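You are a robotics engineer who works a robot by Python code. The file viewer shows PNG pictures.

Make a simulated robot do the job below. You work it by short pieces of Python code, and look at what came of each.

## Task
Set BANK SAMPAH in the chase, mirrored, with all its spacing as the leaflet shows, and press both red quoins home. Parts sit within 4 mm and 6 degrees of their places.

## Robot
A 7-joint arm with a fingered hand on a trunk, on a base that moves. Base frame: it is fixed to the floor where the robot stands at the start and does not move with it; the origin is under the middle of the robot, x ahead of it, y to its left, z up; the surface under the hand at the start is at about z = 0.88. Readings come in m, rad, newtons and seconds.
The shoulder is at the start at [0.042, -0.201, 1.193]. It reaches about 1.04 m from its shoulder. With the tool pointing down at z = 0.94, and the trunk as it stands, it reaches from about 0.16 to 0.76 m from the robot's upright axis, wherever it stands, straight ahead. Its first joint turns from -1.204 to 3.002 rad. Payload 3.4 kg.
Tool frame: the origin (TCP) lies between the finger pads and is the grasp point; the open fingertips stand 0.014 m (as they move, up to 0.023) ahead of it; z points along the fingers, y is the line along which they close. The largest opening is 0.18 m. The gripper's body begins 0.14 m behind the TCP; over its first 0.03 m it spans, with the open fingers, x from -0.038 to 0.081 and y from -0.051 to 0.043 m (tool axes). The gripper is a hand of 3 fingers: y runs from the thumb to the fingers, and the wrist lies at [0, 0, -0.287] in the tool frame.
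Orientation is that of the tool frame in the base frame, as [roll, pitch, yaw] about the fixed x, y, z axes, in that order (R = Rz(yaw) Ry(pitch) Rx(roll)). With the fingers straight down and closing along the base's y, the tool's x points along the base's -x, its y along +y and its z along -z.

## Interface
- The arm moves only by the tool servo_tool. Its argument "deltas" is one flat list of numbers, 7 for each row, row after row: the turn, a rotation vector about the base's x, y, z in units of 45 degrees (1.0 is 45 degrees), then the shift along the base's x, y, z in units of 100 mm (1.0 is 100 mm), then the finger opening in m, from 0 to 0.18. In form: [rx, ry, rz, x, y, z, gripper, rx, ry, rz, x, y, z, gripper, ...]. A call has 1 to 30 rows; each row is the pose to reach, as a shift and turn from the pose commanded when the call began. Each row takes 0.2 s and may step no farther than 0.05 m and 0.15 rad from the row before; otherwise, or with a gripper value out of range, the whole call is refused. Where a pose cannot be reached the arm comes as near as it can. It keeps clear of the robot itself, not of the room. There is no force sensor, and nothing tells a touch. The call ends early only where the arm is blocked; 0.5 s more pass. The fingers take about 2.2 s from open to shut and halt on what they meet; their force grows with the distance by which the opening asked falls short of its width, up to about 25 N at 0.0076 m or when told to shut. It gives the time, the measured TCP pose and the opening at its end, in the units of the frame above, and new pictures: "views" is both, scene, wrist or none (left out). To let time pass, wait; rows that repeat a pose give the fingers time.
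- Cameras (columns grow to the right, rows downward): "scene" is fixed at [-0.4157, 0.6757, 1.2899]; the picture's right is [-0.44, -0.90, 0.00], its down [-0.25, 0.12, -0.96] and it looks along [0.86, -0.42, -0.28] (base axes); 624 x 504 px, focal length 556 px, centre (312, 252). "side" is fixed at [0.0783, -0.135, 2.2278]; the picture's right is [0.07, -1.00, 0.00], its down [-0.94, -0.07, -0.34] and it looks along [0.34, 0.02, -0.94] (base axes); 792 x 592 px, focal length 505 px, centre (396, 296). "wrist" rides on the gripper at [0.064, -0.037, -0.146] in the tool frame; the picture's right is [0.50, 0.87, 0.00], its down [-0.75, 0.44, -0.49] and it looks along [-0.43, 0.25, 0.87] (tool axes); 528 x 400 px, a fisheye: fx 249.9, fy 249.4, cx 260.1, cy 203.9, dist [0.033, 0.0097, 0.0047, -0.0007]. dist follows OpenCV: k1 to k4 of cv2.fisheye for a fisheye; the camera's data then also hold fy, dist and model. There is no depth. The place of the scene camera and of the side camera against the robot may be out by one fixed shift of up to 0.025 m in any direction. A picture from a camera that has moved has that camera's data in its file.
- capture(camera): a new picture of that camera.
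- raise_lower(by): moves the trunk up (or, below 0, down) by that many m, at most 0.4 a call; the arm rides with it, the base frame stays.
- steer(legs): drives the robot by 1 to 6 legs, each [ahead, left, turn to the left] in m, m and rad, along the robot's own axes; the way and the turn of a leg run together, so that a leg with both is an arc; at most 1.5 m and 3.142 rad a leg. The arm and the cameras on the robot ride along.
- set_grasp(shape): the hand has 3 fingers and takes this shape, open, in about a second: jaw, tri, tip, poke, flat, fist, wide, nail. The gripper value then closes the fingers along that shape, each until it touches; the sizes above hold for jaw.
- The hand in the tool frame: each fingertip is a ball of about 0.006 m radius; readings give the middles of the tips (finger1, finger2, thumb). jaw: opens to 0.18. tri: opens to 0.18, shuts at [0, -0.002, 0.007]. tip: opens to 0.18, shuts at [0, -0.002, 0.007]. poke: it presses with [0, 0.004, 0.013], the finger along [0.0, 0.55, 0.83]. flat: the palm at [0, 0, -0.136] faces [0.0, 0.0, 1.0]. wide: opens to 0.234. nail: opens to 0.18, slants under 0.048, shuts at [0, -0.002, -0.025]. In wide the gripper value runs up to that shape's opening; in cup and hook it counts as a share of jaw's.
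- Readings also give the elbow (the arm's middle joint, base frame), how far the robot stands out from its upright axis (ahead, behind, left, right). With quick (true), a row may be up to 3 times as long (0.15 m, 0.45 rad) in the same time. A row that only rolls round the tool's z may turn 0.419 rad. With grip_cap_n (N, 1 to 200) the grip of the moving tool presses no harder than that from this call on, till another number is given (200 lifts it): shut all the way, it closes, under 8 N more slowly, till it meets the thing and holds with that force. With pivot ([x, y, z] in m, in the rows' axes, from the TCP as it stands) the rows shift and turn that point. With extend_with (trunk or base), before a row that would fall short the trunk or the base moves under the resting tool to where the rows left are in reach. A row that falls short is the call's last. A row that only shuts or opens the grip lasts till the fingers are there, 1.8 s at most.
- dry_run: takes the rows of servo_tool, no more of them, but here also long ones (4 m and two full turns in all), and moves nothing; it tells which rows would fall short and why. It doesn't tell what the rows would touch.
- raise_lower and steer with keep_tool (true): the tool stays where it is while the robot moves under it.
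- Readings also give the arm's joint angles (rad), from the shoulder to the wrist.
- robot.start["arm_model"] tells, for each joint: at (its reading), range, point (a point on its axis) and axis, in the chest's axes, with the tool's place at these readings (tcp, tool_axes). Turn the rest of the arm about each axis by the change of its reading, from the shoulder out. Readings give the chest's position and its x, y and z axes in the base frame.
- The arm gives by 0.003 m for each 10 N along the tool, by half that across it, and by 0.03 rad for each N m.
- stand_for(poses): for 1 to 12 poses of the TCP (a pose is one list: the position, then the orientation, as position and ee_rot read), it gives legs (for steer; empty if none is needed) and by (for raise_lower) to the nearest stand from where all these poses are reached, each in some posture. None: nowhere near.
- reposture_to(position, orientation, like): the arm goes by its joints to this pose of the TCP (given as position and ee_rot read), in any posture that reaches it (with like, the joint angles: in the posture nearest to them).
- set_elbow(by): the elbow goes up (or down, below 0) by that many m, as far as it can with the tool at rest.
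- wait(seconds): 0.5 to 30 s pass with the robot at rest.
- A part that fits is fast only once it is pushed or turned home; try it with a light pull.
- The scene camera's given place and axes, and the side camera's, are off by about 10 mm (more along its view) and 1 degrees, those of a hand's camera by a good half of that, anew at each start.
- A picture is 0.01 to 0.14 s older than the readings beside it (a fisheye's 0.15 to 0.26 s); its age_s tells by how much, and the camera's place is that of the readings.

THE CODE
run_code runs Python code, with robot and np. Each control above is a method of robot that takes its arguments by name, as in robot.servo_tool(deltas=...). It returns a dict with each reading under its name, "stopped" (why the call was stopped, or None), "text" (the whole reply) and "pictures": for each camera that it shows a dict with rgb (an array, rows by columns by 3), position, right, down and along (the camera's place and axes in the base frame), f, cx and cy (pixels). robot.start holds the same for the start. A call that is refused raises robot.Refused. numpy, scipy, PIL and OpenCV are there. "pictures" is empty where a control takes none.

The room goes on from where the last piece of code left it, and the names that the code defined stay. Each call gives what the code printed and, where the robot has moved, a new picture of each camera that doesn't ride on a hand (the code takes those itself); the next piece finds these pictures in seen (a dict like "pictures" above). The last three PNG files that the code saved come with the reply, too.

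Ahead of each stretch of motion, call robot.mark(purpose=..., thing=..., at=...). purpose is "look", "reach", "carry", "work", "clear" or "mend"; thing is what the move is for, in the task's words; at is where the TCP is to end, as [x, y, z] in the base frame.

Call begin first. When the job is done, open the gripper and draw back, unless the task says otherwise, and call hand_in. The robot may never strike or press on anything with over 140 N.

Request:
begin()

```text
The code runs in /workdir/runs/start0.
time_s: 0.0
position: [0.378, -0.2072, 1.1505]
ee_rot: [3.139, 0.001, -3.141]
grip_width: 0.1799
shape: jaw
fingertips: [[0.0826, 0.0482, 0.0069], [-0.0832, 0.0482, 0.0069], [0.0001, -0.0954, 0.0069]]
joint angles: [0.012, 2.545, 0.284, 2.033, -0.618, 1.288, 2.07]
elbow: [0.0926, -0.4094, 1.5137]
trunk travel left (down, up): [-0.3, 0.242]
robot x, y, heading: [-0.0008, 0.0014, -0.0]
stands out: [0.47, 0.256, 0.238, 0.498]
chest position: [0.0232, -0.0048, 1.1941]
chest axes: [[0.9973, 0.0003, -0.074], [0.0, 1.0, 0.0042], [0.074, -0.0042, 0.9973]]
at 0 s; pictures: scene, side
```

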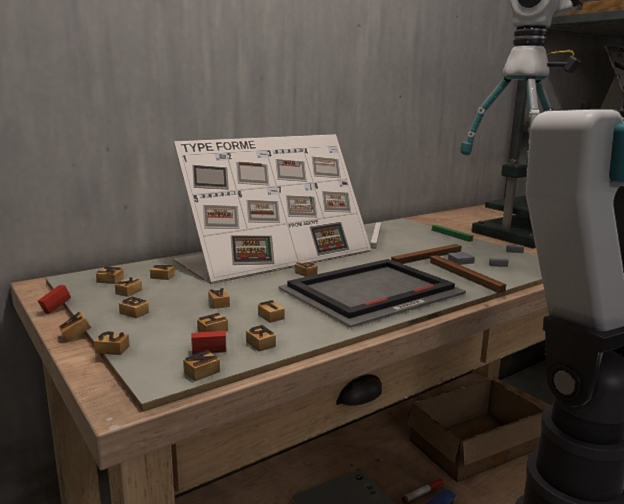

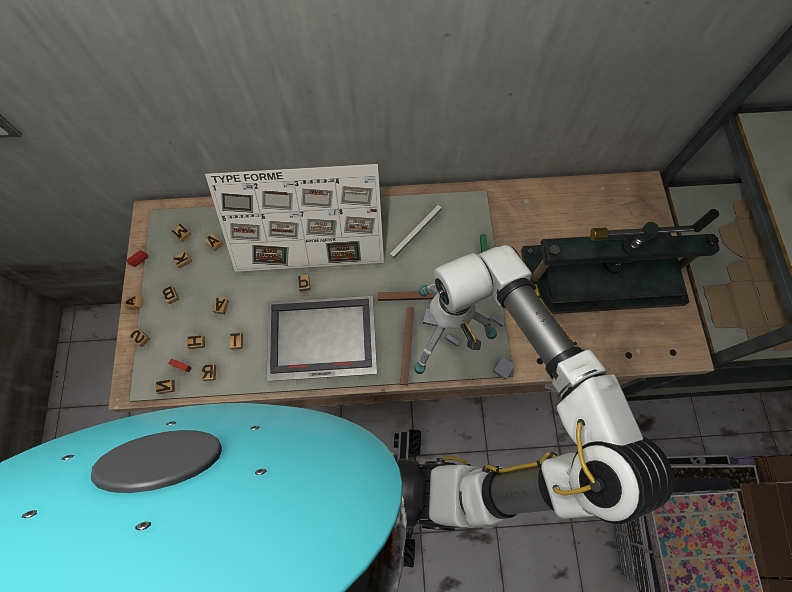

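```python
import cv2, json
from PIL import Image
print(robot.start.keys())
print({k:v for k,v in robot.start.items() if k not in ('pictures','text')})
P0=robot.start['pictures']
for k,v in P0.items(): print(k,{a:b for a,b in v.items() if a!='rgb'})
def save(img,name,box=None,s=1):
    if box is not None: img=img[box[1]:box[3],box[0]:box[2]]
    img=cv2.resize(img,None,fx=s,fy=s,interpolation=cv2.INTER_CUBIC)
    Image.fromarray(img).save(name)
save(P0['scene']['rgb'],'a.png',(165,125,385,290),6)
save(P0['side']['rgb'],'b.png',(110,150,530,420),3.5)
w=robot.capture(camera='wrist')
print({a:b for a,b in w['pictures']['wrist'].items() if a!='rgb'})
save(w['pictures']['wrist']['rgb'],'c.png',None,2.5)
```

```text
dict_keys(['stopped', 'text', 'time_s', 'position', 'ee_rot', 'grip_width', 'shape', 'fingertips', 'joint angles', 'elbow', 'trunk travel left (down, up)', 'robot x, y, heading', 'stands out', 'chest position', 'chest axes', 'pictures', 'arm_model'])
{'stopped': None, 'time_s': 0.0, 'position': [0.378, -0.2072, 1.1505], 'ee_rot': [3.139, 0.001, -3.141], 'grip_width': 0.1799, 'shape': 'jaw', 'fingertips': [[0.0826, 0.0482, 0.0069], [-0.0832, 0.0482, 0.0069], [0.0001, -0.0954, 0.0069]], 'joint angles': [0.012, 2.545, 0.284, 2.033, -0.618, 1.288, 2.07], 'elbow': [0.0926, -0.4094, 1.5137], 'trunk travel left (down, up)': [-0.3, 0.242], 'robot x, y, heading': [-0.0008, 0.0014, -0.0], 'stands out': [0.47, 0.256, 0.238, 0.498], 'chest position': [0.0232, -0.0048, 1.1941], 'chest axes': [[0.9973, 0.0003, -0.074], [0.0, 1.0, 0.0042], [0.074, -0.0042, 0.9973]], 'arm_model': {'at': [0.01274, 2.54539, 0.28414, 2.03261, -0.61732, 1.28805, 2.06926], 'range': [[-1.15192, 2.96706], [-0.40143, 2.56563], [-2.56563, 2.56563], [0.03491, 2.51327], [-2.86234, 2.86234], [-2.00713, 2.00713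], [-3.00197, 3.00197]], 'point': [[0.0176, -0.1211, 0.001], [0.0175, -0.196, 0.0013], [0.0161, -0.2604, 0.0971], [0.0435, -0.4032, 0.326], [0.1549, -0.364, 0.3277], [0.3318, -0.1954, 0.2726], [0.3359, -0.1957, 0.2177]], 'axis': [[-0.0003, -1.0, 0.0042], [-0.9999, 0.0002, -0.0147], [-0.0123, -0.558, 0.8297], [-0.288, 0.7966, 0.5315], [0.8628, 0.4567, -0.217], [-0.4754, 0.8788, -0.0406], [0.0754, -0.0053, -0.9971]], 'slides': [False, False, False, False, False, False, False], 'tcp': [0.3534, -0.1969, -0.0138], 'tool_axes': [[-0.9972, 0.001, -0.0754], [0.0014, 1.0, -0.0052], [0.0754, -0.0053, -0.9971]]}}
scene {'position': array([-0.4157,  0.6757,  1.2899]), 'right': array([-0.4395, -0.8982,  0.    ]), 'down': array([-0.2524,  0.1235, -0.9597]), 'along': array([ 0.862 , -0.4218, -0.281 ]), 'f': 555.7, 'cx': 312.0, 'cy': 252.0, 'age_s': 0.028}
wrist {'position': array([ 0.3131, -0.2441,  1.2973]), 'right': array([-0.4984,  0.8669,  0.0034]), 'down': array([0.7552, 0.4322, 0.4928]), 'along': array([ 0.4257,  0.2482, -0.8701]), 'f': 249.9, 'cx': 260.1, 'cy': 203.9, 'fy': 249.4, 'dist': array([ 0.033 ,  0.0097,  0.0047, -0.0007]), 'model': 'fisheye', 'age_s': 0.227}
side {'position': array([ 0.0783, -0.135 ,  2.2278]), 'right': array([ 0.072 , -0.9974,  0.    ]), 'down': array([-0.9377, -0.0677, -0.3407]), 'along': array([ 0.3398,  0.0245, -0.9402]), 'f': 505.1, 'cx': 396.0, 'cy': 296.0, 'age_s': 0.027}
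{'position': array([ 0.3131, -0.2441,  1.2973]), 'right': array([-0.4984,  0.8669,  0.0034]), 'down': array([0.7552, 0.4322, 0.4928]), 'along': array([ 0.4257,  0.2482, -0.8701]), 'f': 249.9, 'cx': 260.1, 'cy': 203.9, 'fy': 249.4, 'dist': array([ 0.033 ,  0.0097,  0.0047, -0.0007]), 'model': 'fisheye', 'age_s': 0.227}
at 0 s; pictures: a.png, b.png, c.png
```

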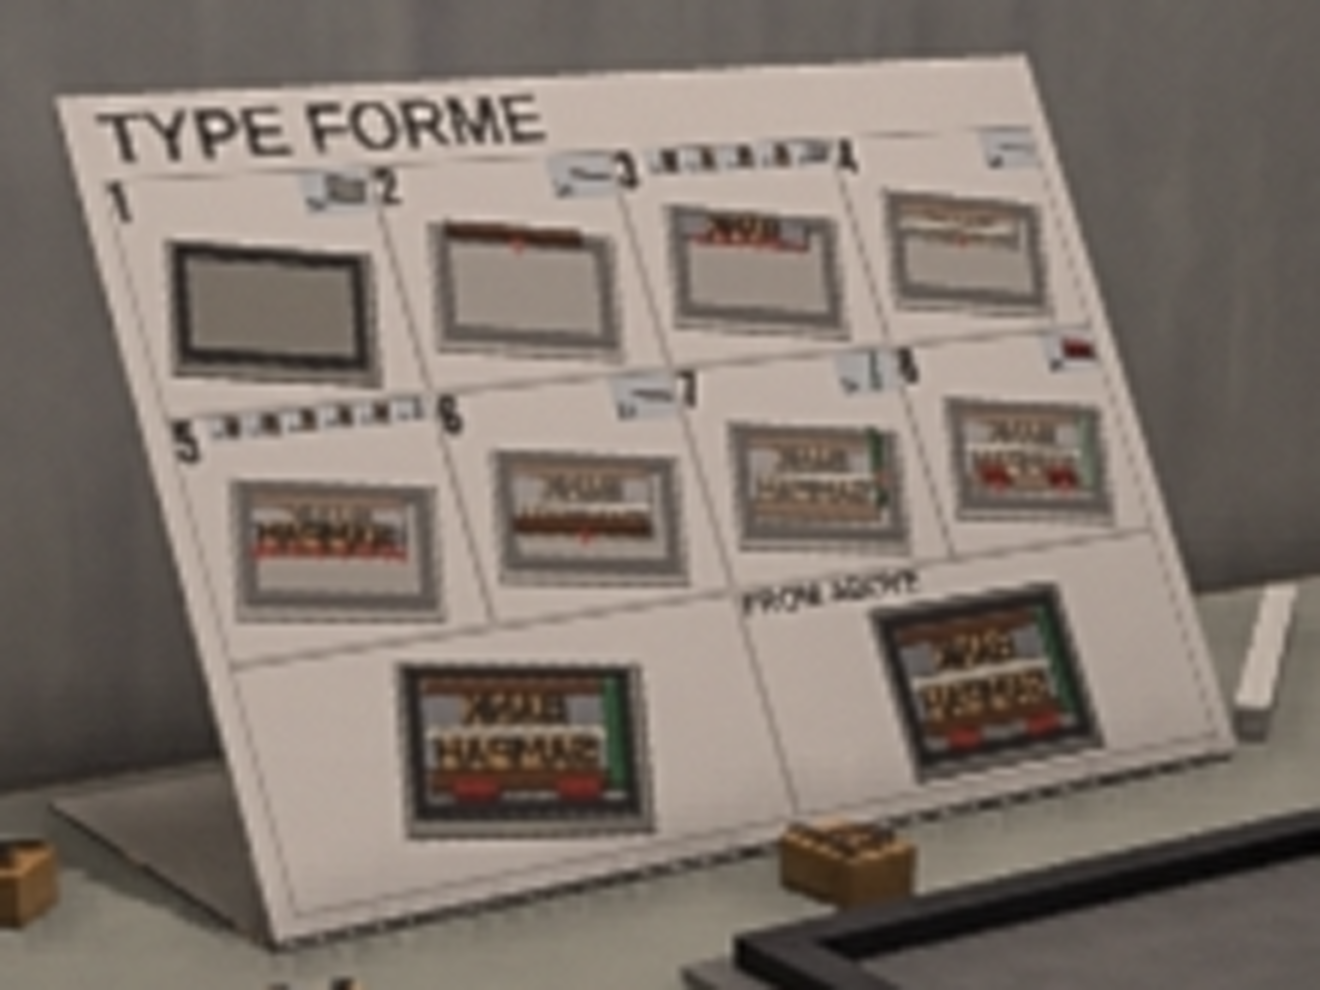

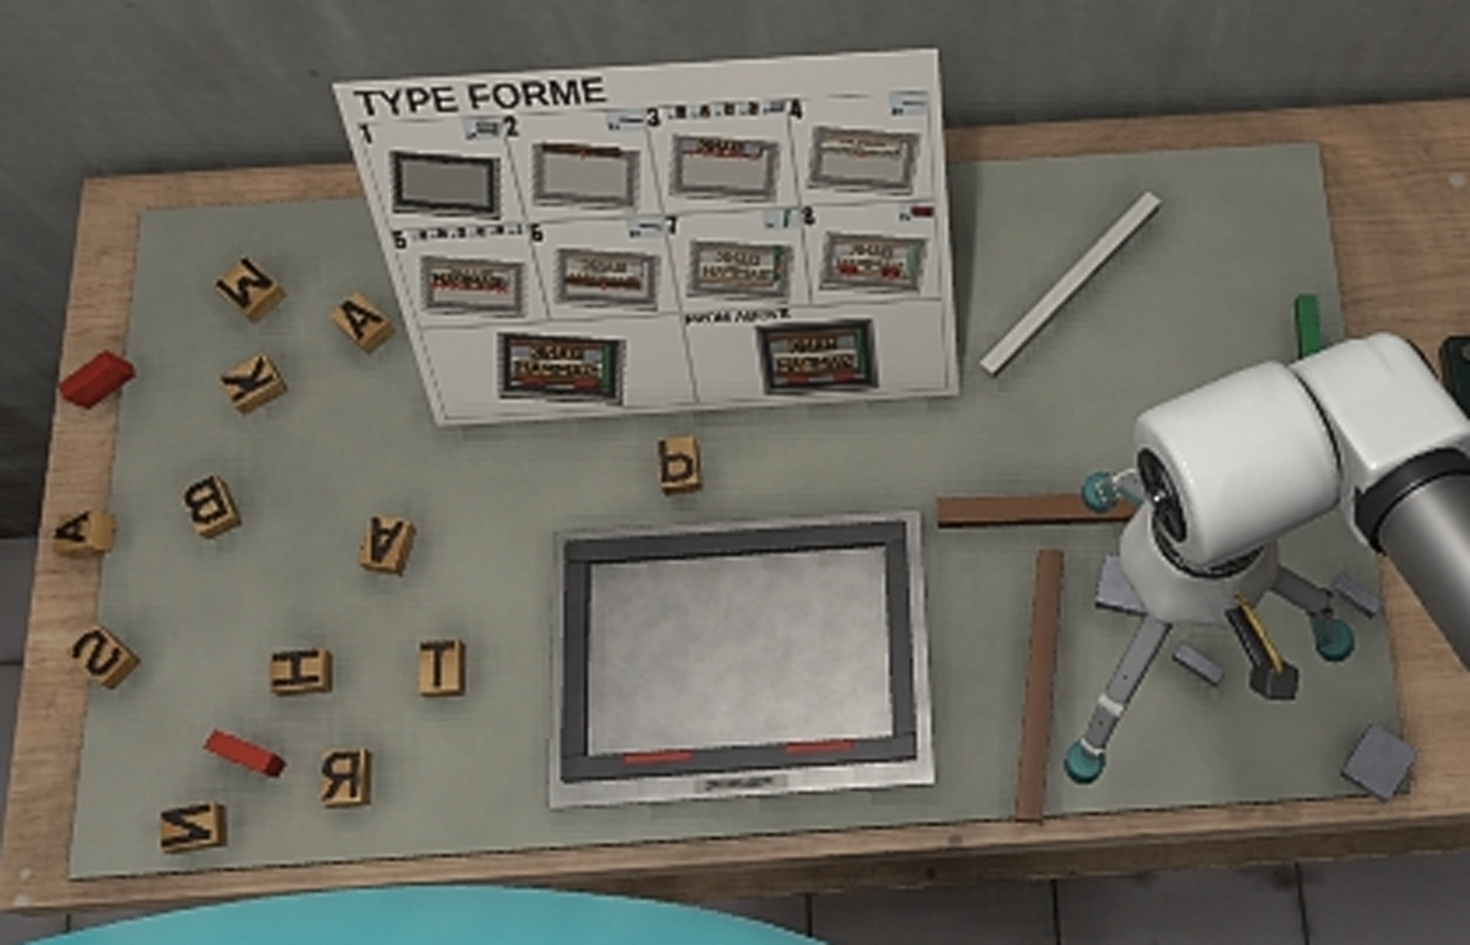

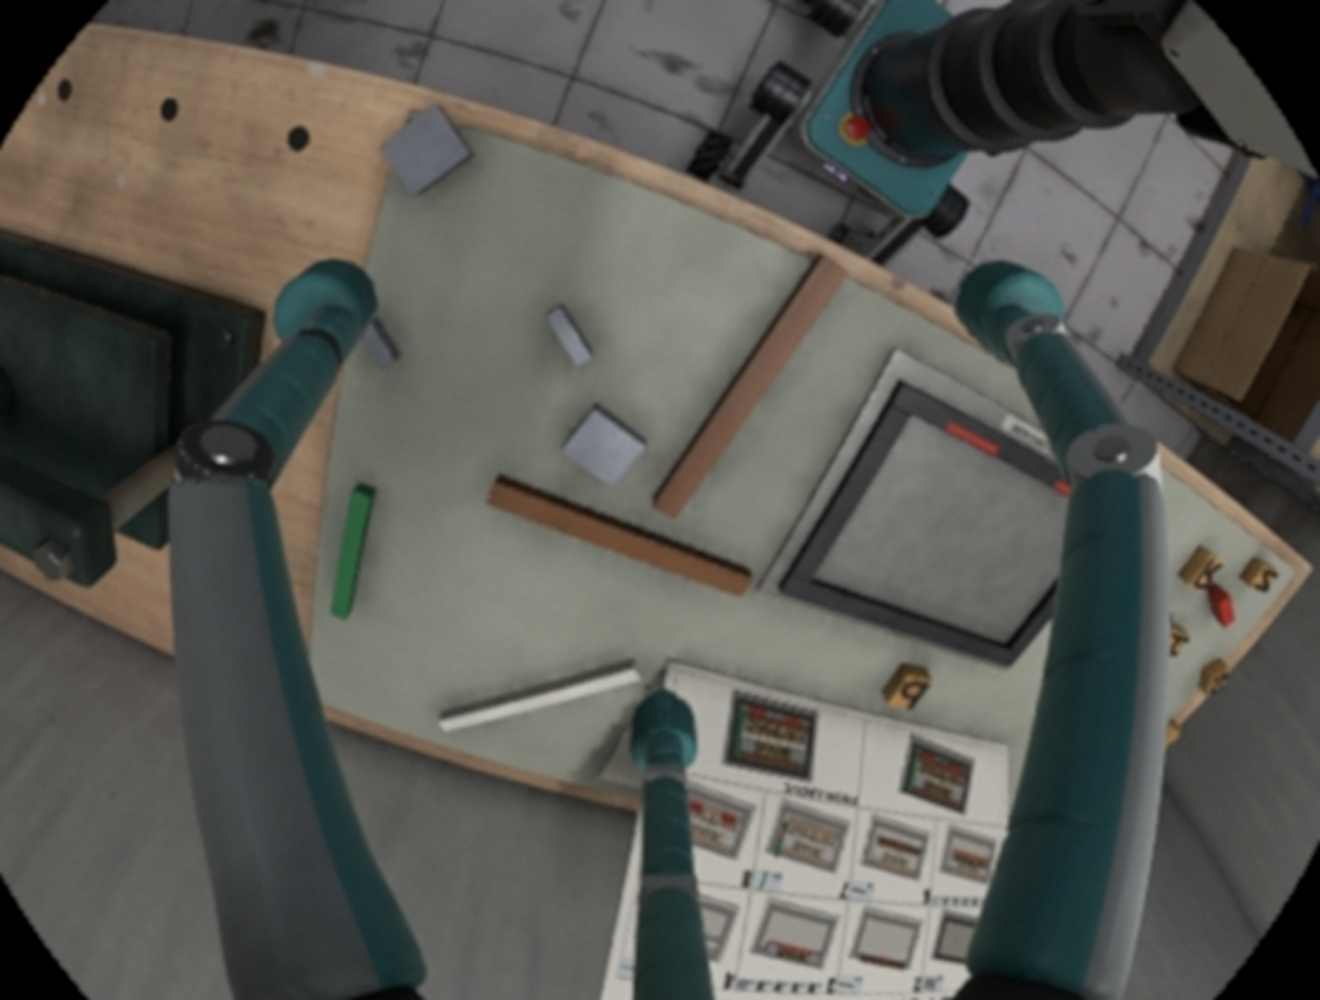

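```python
from scipy.spatial.transform import Rotation as Rot
def cam_R(c): return np.array([c['right'],c['down'],c['along']],float)
def proj(c,X):
    X=np.asarray(X,float); p=(X-c['position'])@cam_R(c).T
    if c.get('model')=='fisheye':
        r=np.hypot(p[...,0],p[...,1]); th=np.arctan2(r,p[...,2]); k=c['dist']
        td=th*(1+k[0]*th**2+k[1]*th**4+k[2]*th**6+k[3]*th**8)
        s=td/np.maximum(r,1e-12)
        return np.stack([c['cx']+c['f']*p[...,0]*s,c['cy']+c['fy']*p[...,1]*s],-1)
    return np.stack([c['cx']+c['f']*p[...,0]/p[...,2],c['cy']+c['f']*p[...,1]/p[...,2]],-1)
def ray(c,uv):
    uv=np.asarray(uv,float)
    if c.get('model')=='fisheye':
        x=(uv[...,0]-c['cx'])/c['f']; y=(uv[...,1]-c['cy'])/c['fy']; td=np.hypot(x,y); th=td.copy(); k=c['dist']
        for _ in range(20): th=td/(1+k[0]*th**2+k[1]*th**4+k[2]*th**6+k[3]*th**8)
        s=np.sin(th)/np.maximum(td,1e-12); d=np.stack([x*s,y*s,np.cos(th)],-1)
    else:
        d=np.stack([(uv[...,0]-c['cx'])/c['f'],(uv[...,1]-c['cy'])/c['f'],np.ones(uv.shape[:-1])],-1)
    d=d@cam_R(c); return d/np.linalg.norm(d,axis=-1,keepdims=True)
def hit(c,uv,z):
    d=ray(c,uv); t=(z-c['position'][2])/d[...,2]; return c['position']+d*t[...,None]
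def ortho(c,z,x0,x1,y0,y1,res=0.001,grid=0.05):
    xs=np.arange(x1,x0,-res); ys=np.arange(y1,y0,-res)
    X,Y=np.meshgrid(xs,ys,indexing='ij')
    uv=proj(c,np.stack([X,Y,np.full_like(X,z)],-1)).astype(np.float32)
    im=cv2.remap(c['rgb'],uv[...,0],uv[...,1],cv2.INTER_CUBIC).copy()
    if grid:
        for x in np.arange(np.ceil(x0/grid)*grid,x1,grid):
            r=int(round((x1-x)/res)); cv2.line(im,(0,r),(8,r),(255,255,0),1); cv2.putText(im,'%.3f'%x,(10,r+4),0,0.4,(255,255,0),1)
            for y in np.arange(np.ceil(y0/grid)*grid,y1,grid):
                cc=int(round((y1-y)/res)); cv2.drawMarker(im,(cc,r),(0,255,255),cv2.MARKER_CROSS,5,1)
        for y in np.arange(np.ceil(y0/grid)*grid,y1,grid):
            cc=int(round((y1-y)/res)); cv2.putText(im,'%.2f'%y,(cc-15,12),0,0.4,(255,255,0),1)
    return im
W0=w['pictures']['wrist']
save(ortho(P0['side'],0.895,0.2,0.95,-0.55,0.7,0.0008),'a.png')
save(ortho(W0,0.895,0.2,0.95,-0.55,0.7,0.0008),'b.png')
save(P0['scene']['rgb'],'c.png',(20,210,560,420),3)
```

```text
at 0 s; pictures: a.png, b.png, c.png
```

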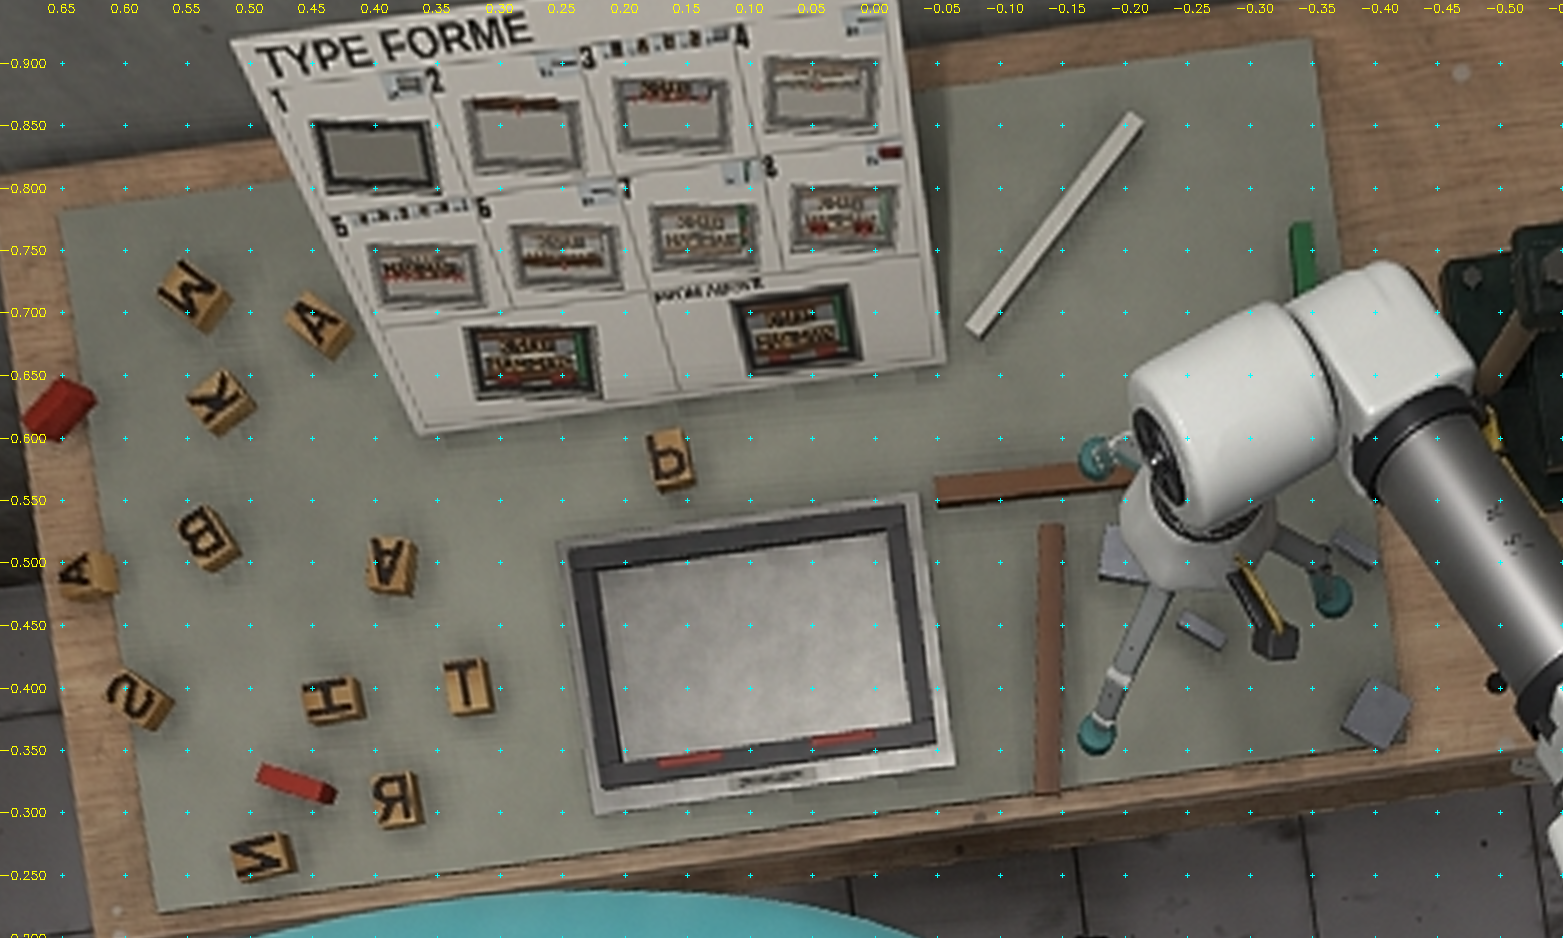

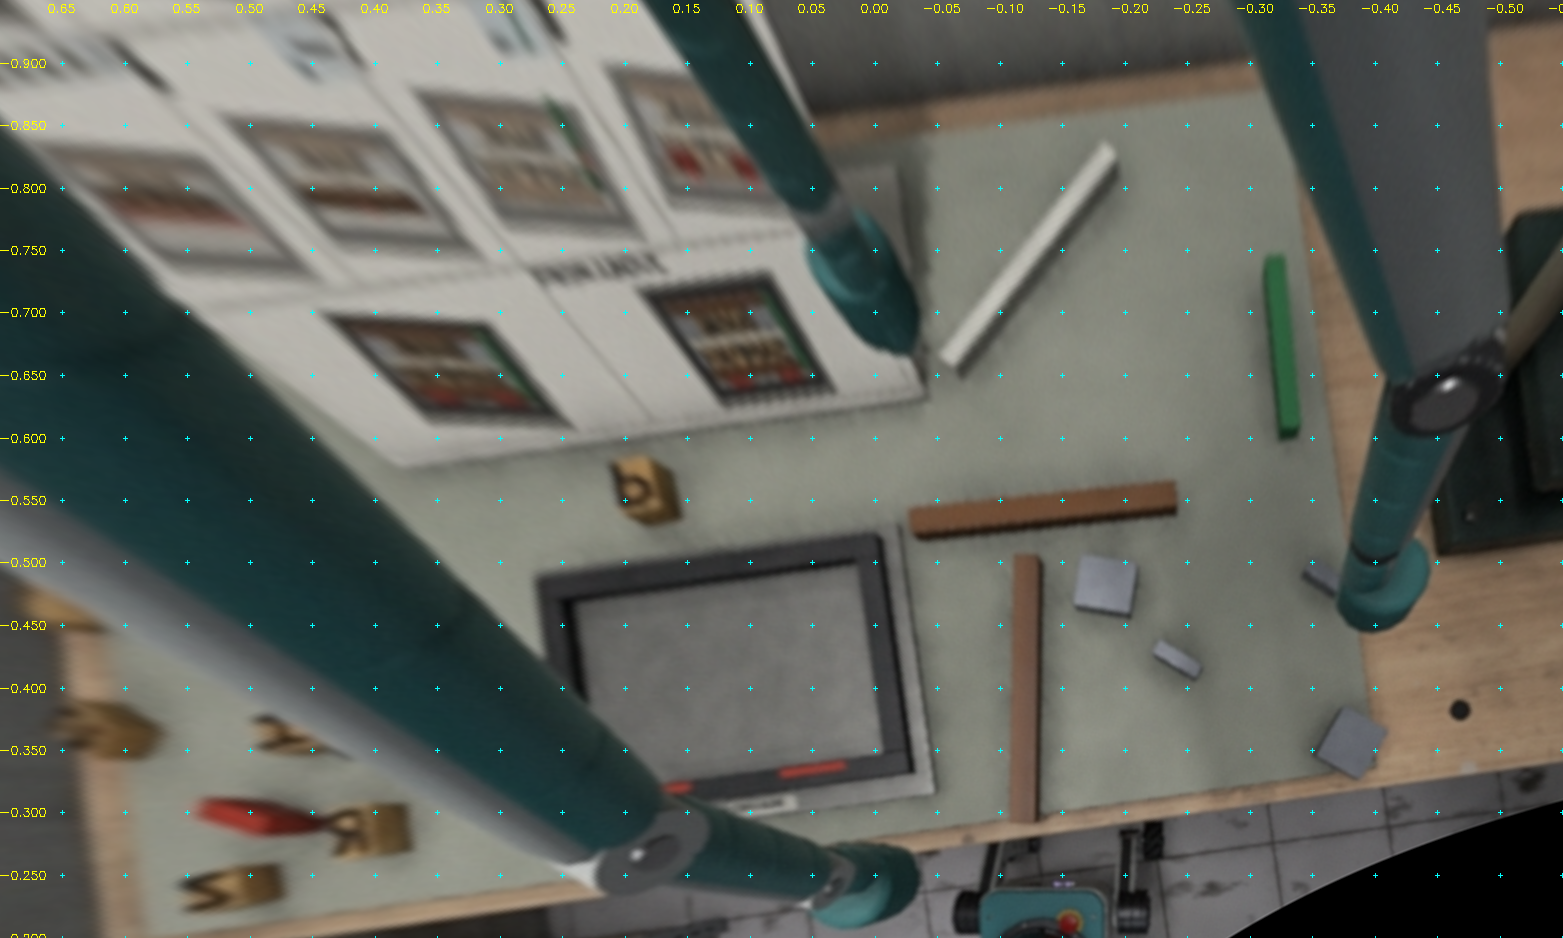

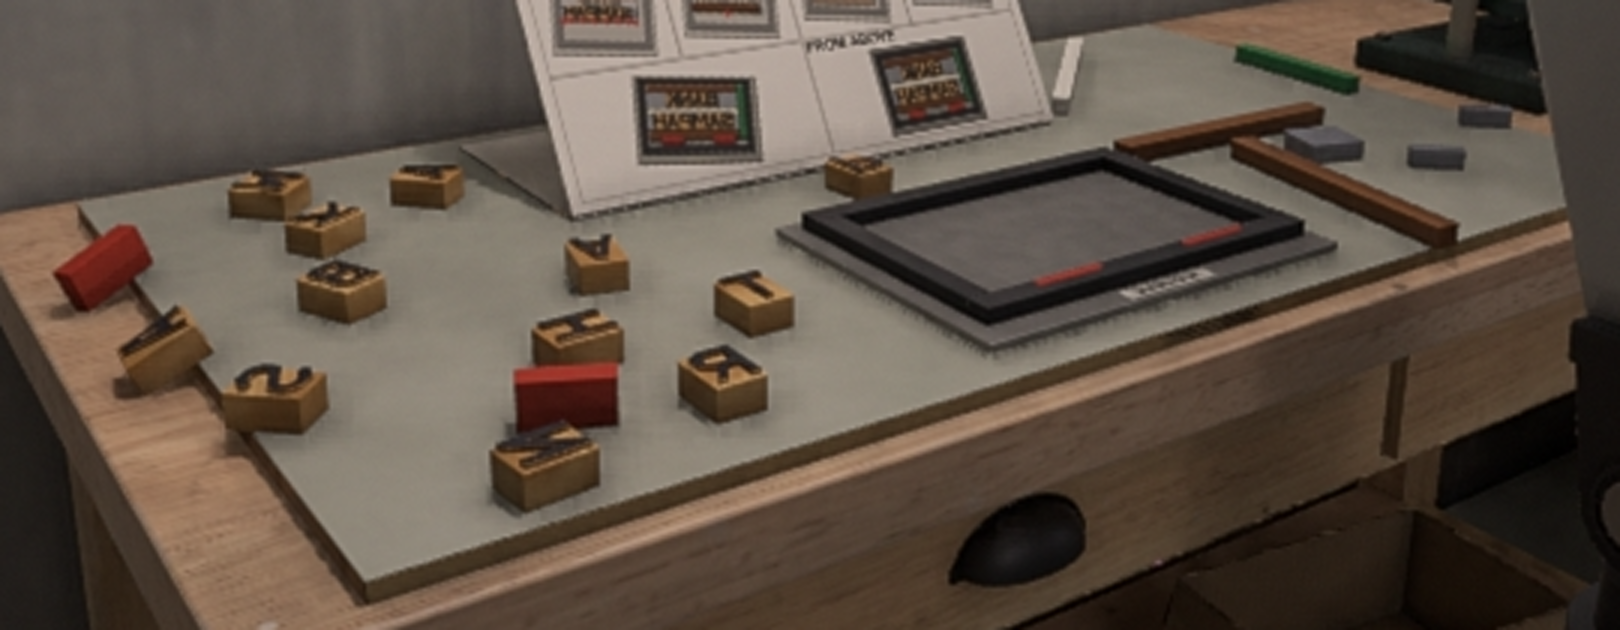

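```python
def cap(cam,n=1):
    ims=[]
    for i in range(n):
        r=robot.capture(camera=cam); c=r['pictures'][cam]; ims.append(c['rgb'].astype(np.float32))
    c=dict(c); c['rgb']=np.clip(np.mean(ims,0)+0.5,0,255).astype(np.uint8); c['sd']=np.std(ims,0).mean()
    c['rd']={k:v for k,v in r.items() if k not in('pictures','text')}
    return c
S0=cap('scene',6); D0=cap('side',6); W0=cap('wrist',6)
print(S0['sd'],D0['sd'],W0['sd'],W0['rd'])
def gam(im,g=0.7): return (255*(im/255.)**g).astype(np.uint8)
save(gam(S0['rgb']),'a.png',(445,0,585,170),7)
save(gam(D0['rgb']),'b.png',(395,260,535,390),8)
save(gam(S0['rgb']),'c.png',(20,250,300,390),5.5)
```

```text
0.6629326 0.662724 4.3700085 {'stopped': None, 'taken': ''}
at 0 s; pictures: a.png, b.png, c.png
```

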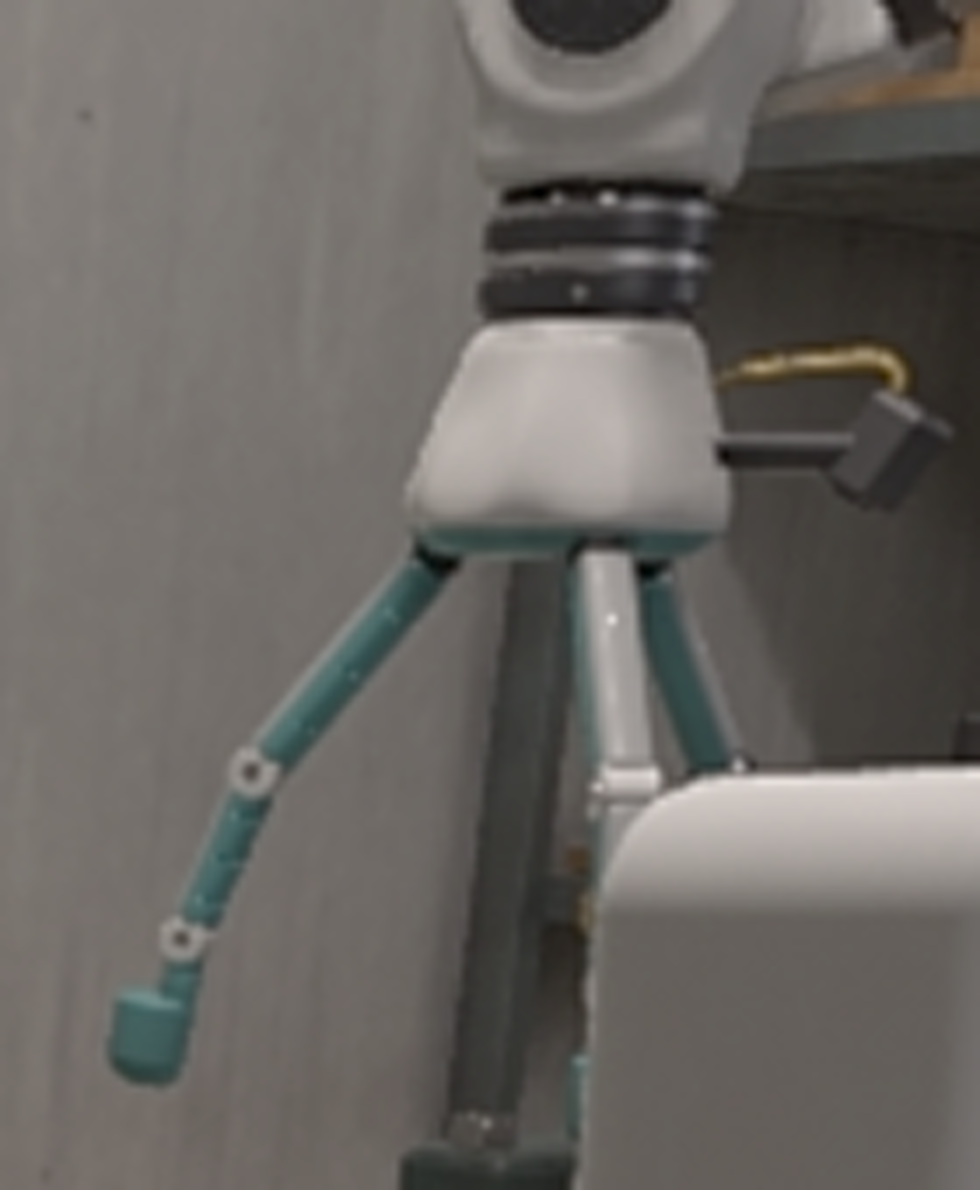

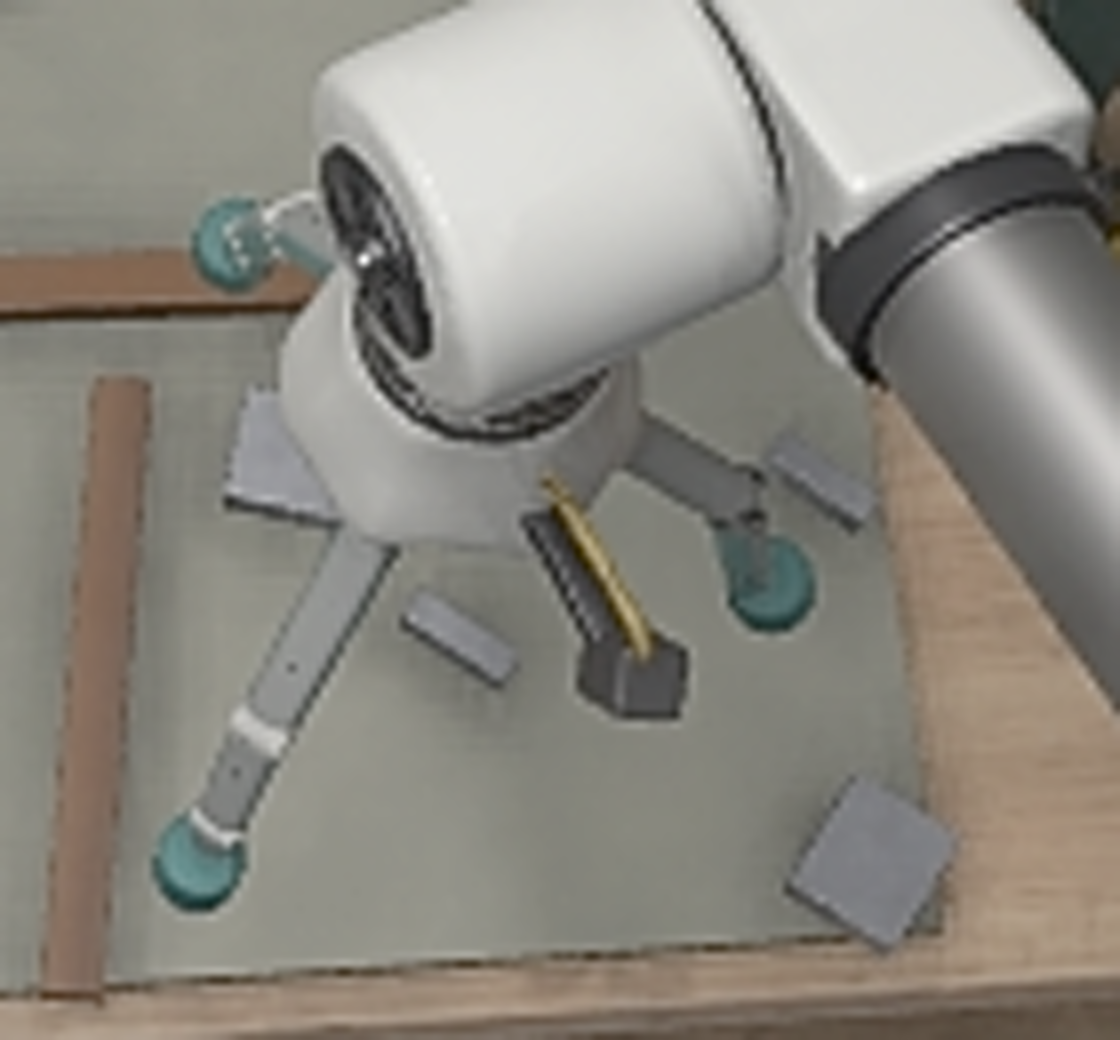

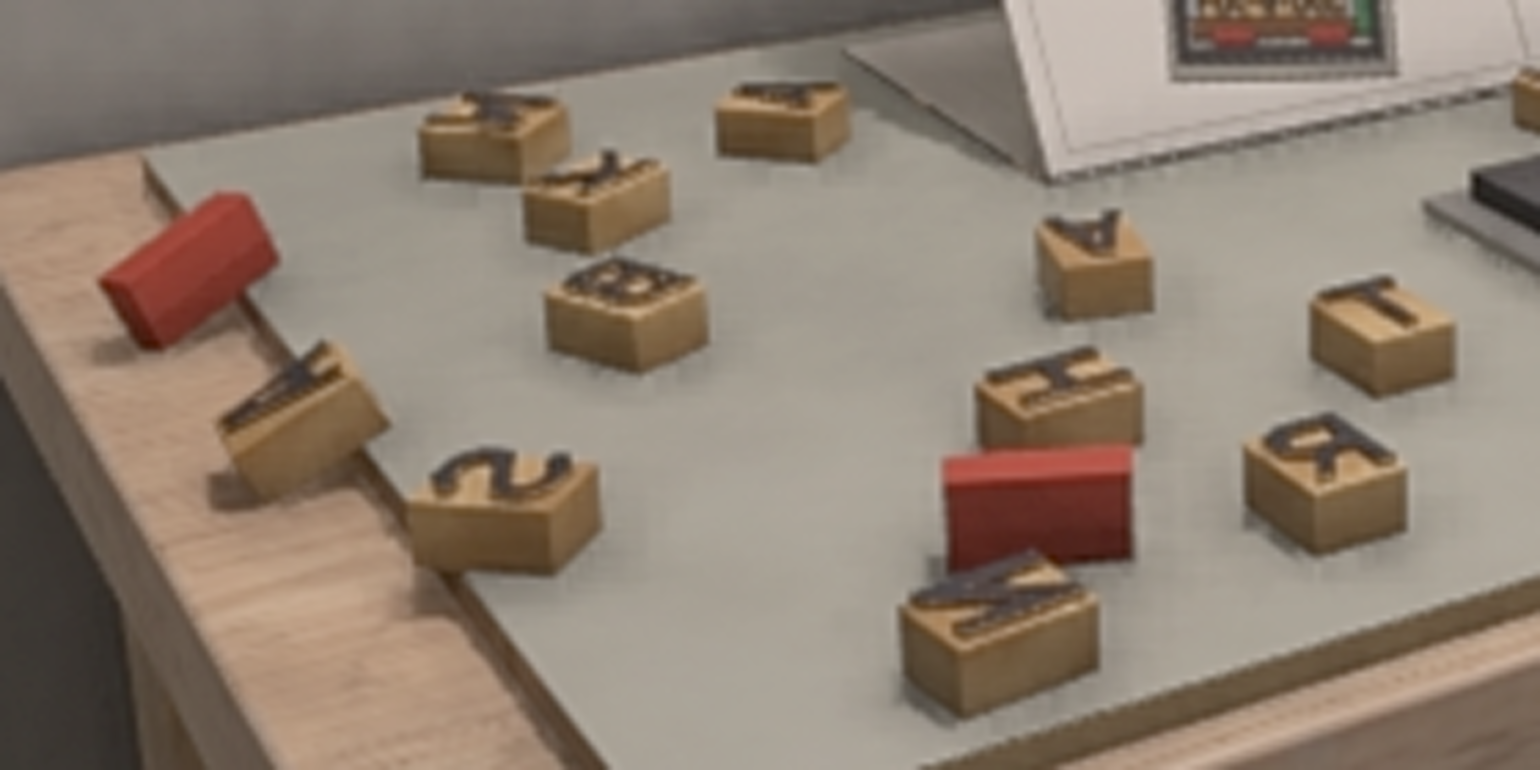

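```python
def zoom(c,box,s,name,g=0.75,step=10,pts=None,ret=False):
    img=c['rgb'] if isinstance(c,dict) else c
    x0,y0,x1,y1=box
    M=np.array([[s,0,-x0*s],[0,s,-y0*s]],float)   # pixel centre x0 -> 0
    im=cv2.warpAffine(gam(img,g),M,(int((x1-x0)*s),int((y1-y0)*s)),flags=cv2.INTER_CUBIC)
    if step:
        for x in range(int(np.ceil(x0/step)*step),int(x1),step):
            X=int((x-x0)*s); cv2.line(im,(X,0),(X,8),(255,255,0),1)
            if x%(2*step)==0: cv2.putText(im,str(x),(X-12,20),0,0.4,(255,255,0),1)
        for y in range(int(np.ceil(y0/step)*step),int(y1),step):
            Y=int((y-y0)*s); cv2.line(im,(0,Y),(8,Y),(255,255,0),1)
            if y%(2*step)==0: cv2.putText(im,str(y),(10,Y+4),0,0.4,(255,255,0),1)
    if pts is not None:
        for p in np.reshape(pts,(-1,2)):
            cv2.drawMarker(im,(int(round((p[0]-x0)*s)),int(round((p[1]-y0)*s))),(255,0,255),cv2.MARKER_CROSS,9,1)
    if ret: return im
    Image.fromarray(im).save(name)
zoom(S0,(270,210,550,340),5,'a.png')
zoom(D0,(220,190,530,400),5,'b.png')
zoom(W0,(110,30,470,340),4,'c.png')
```

```text
at 0 s; pictures: a.png, b.png, c.png
```

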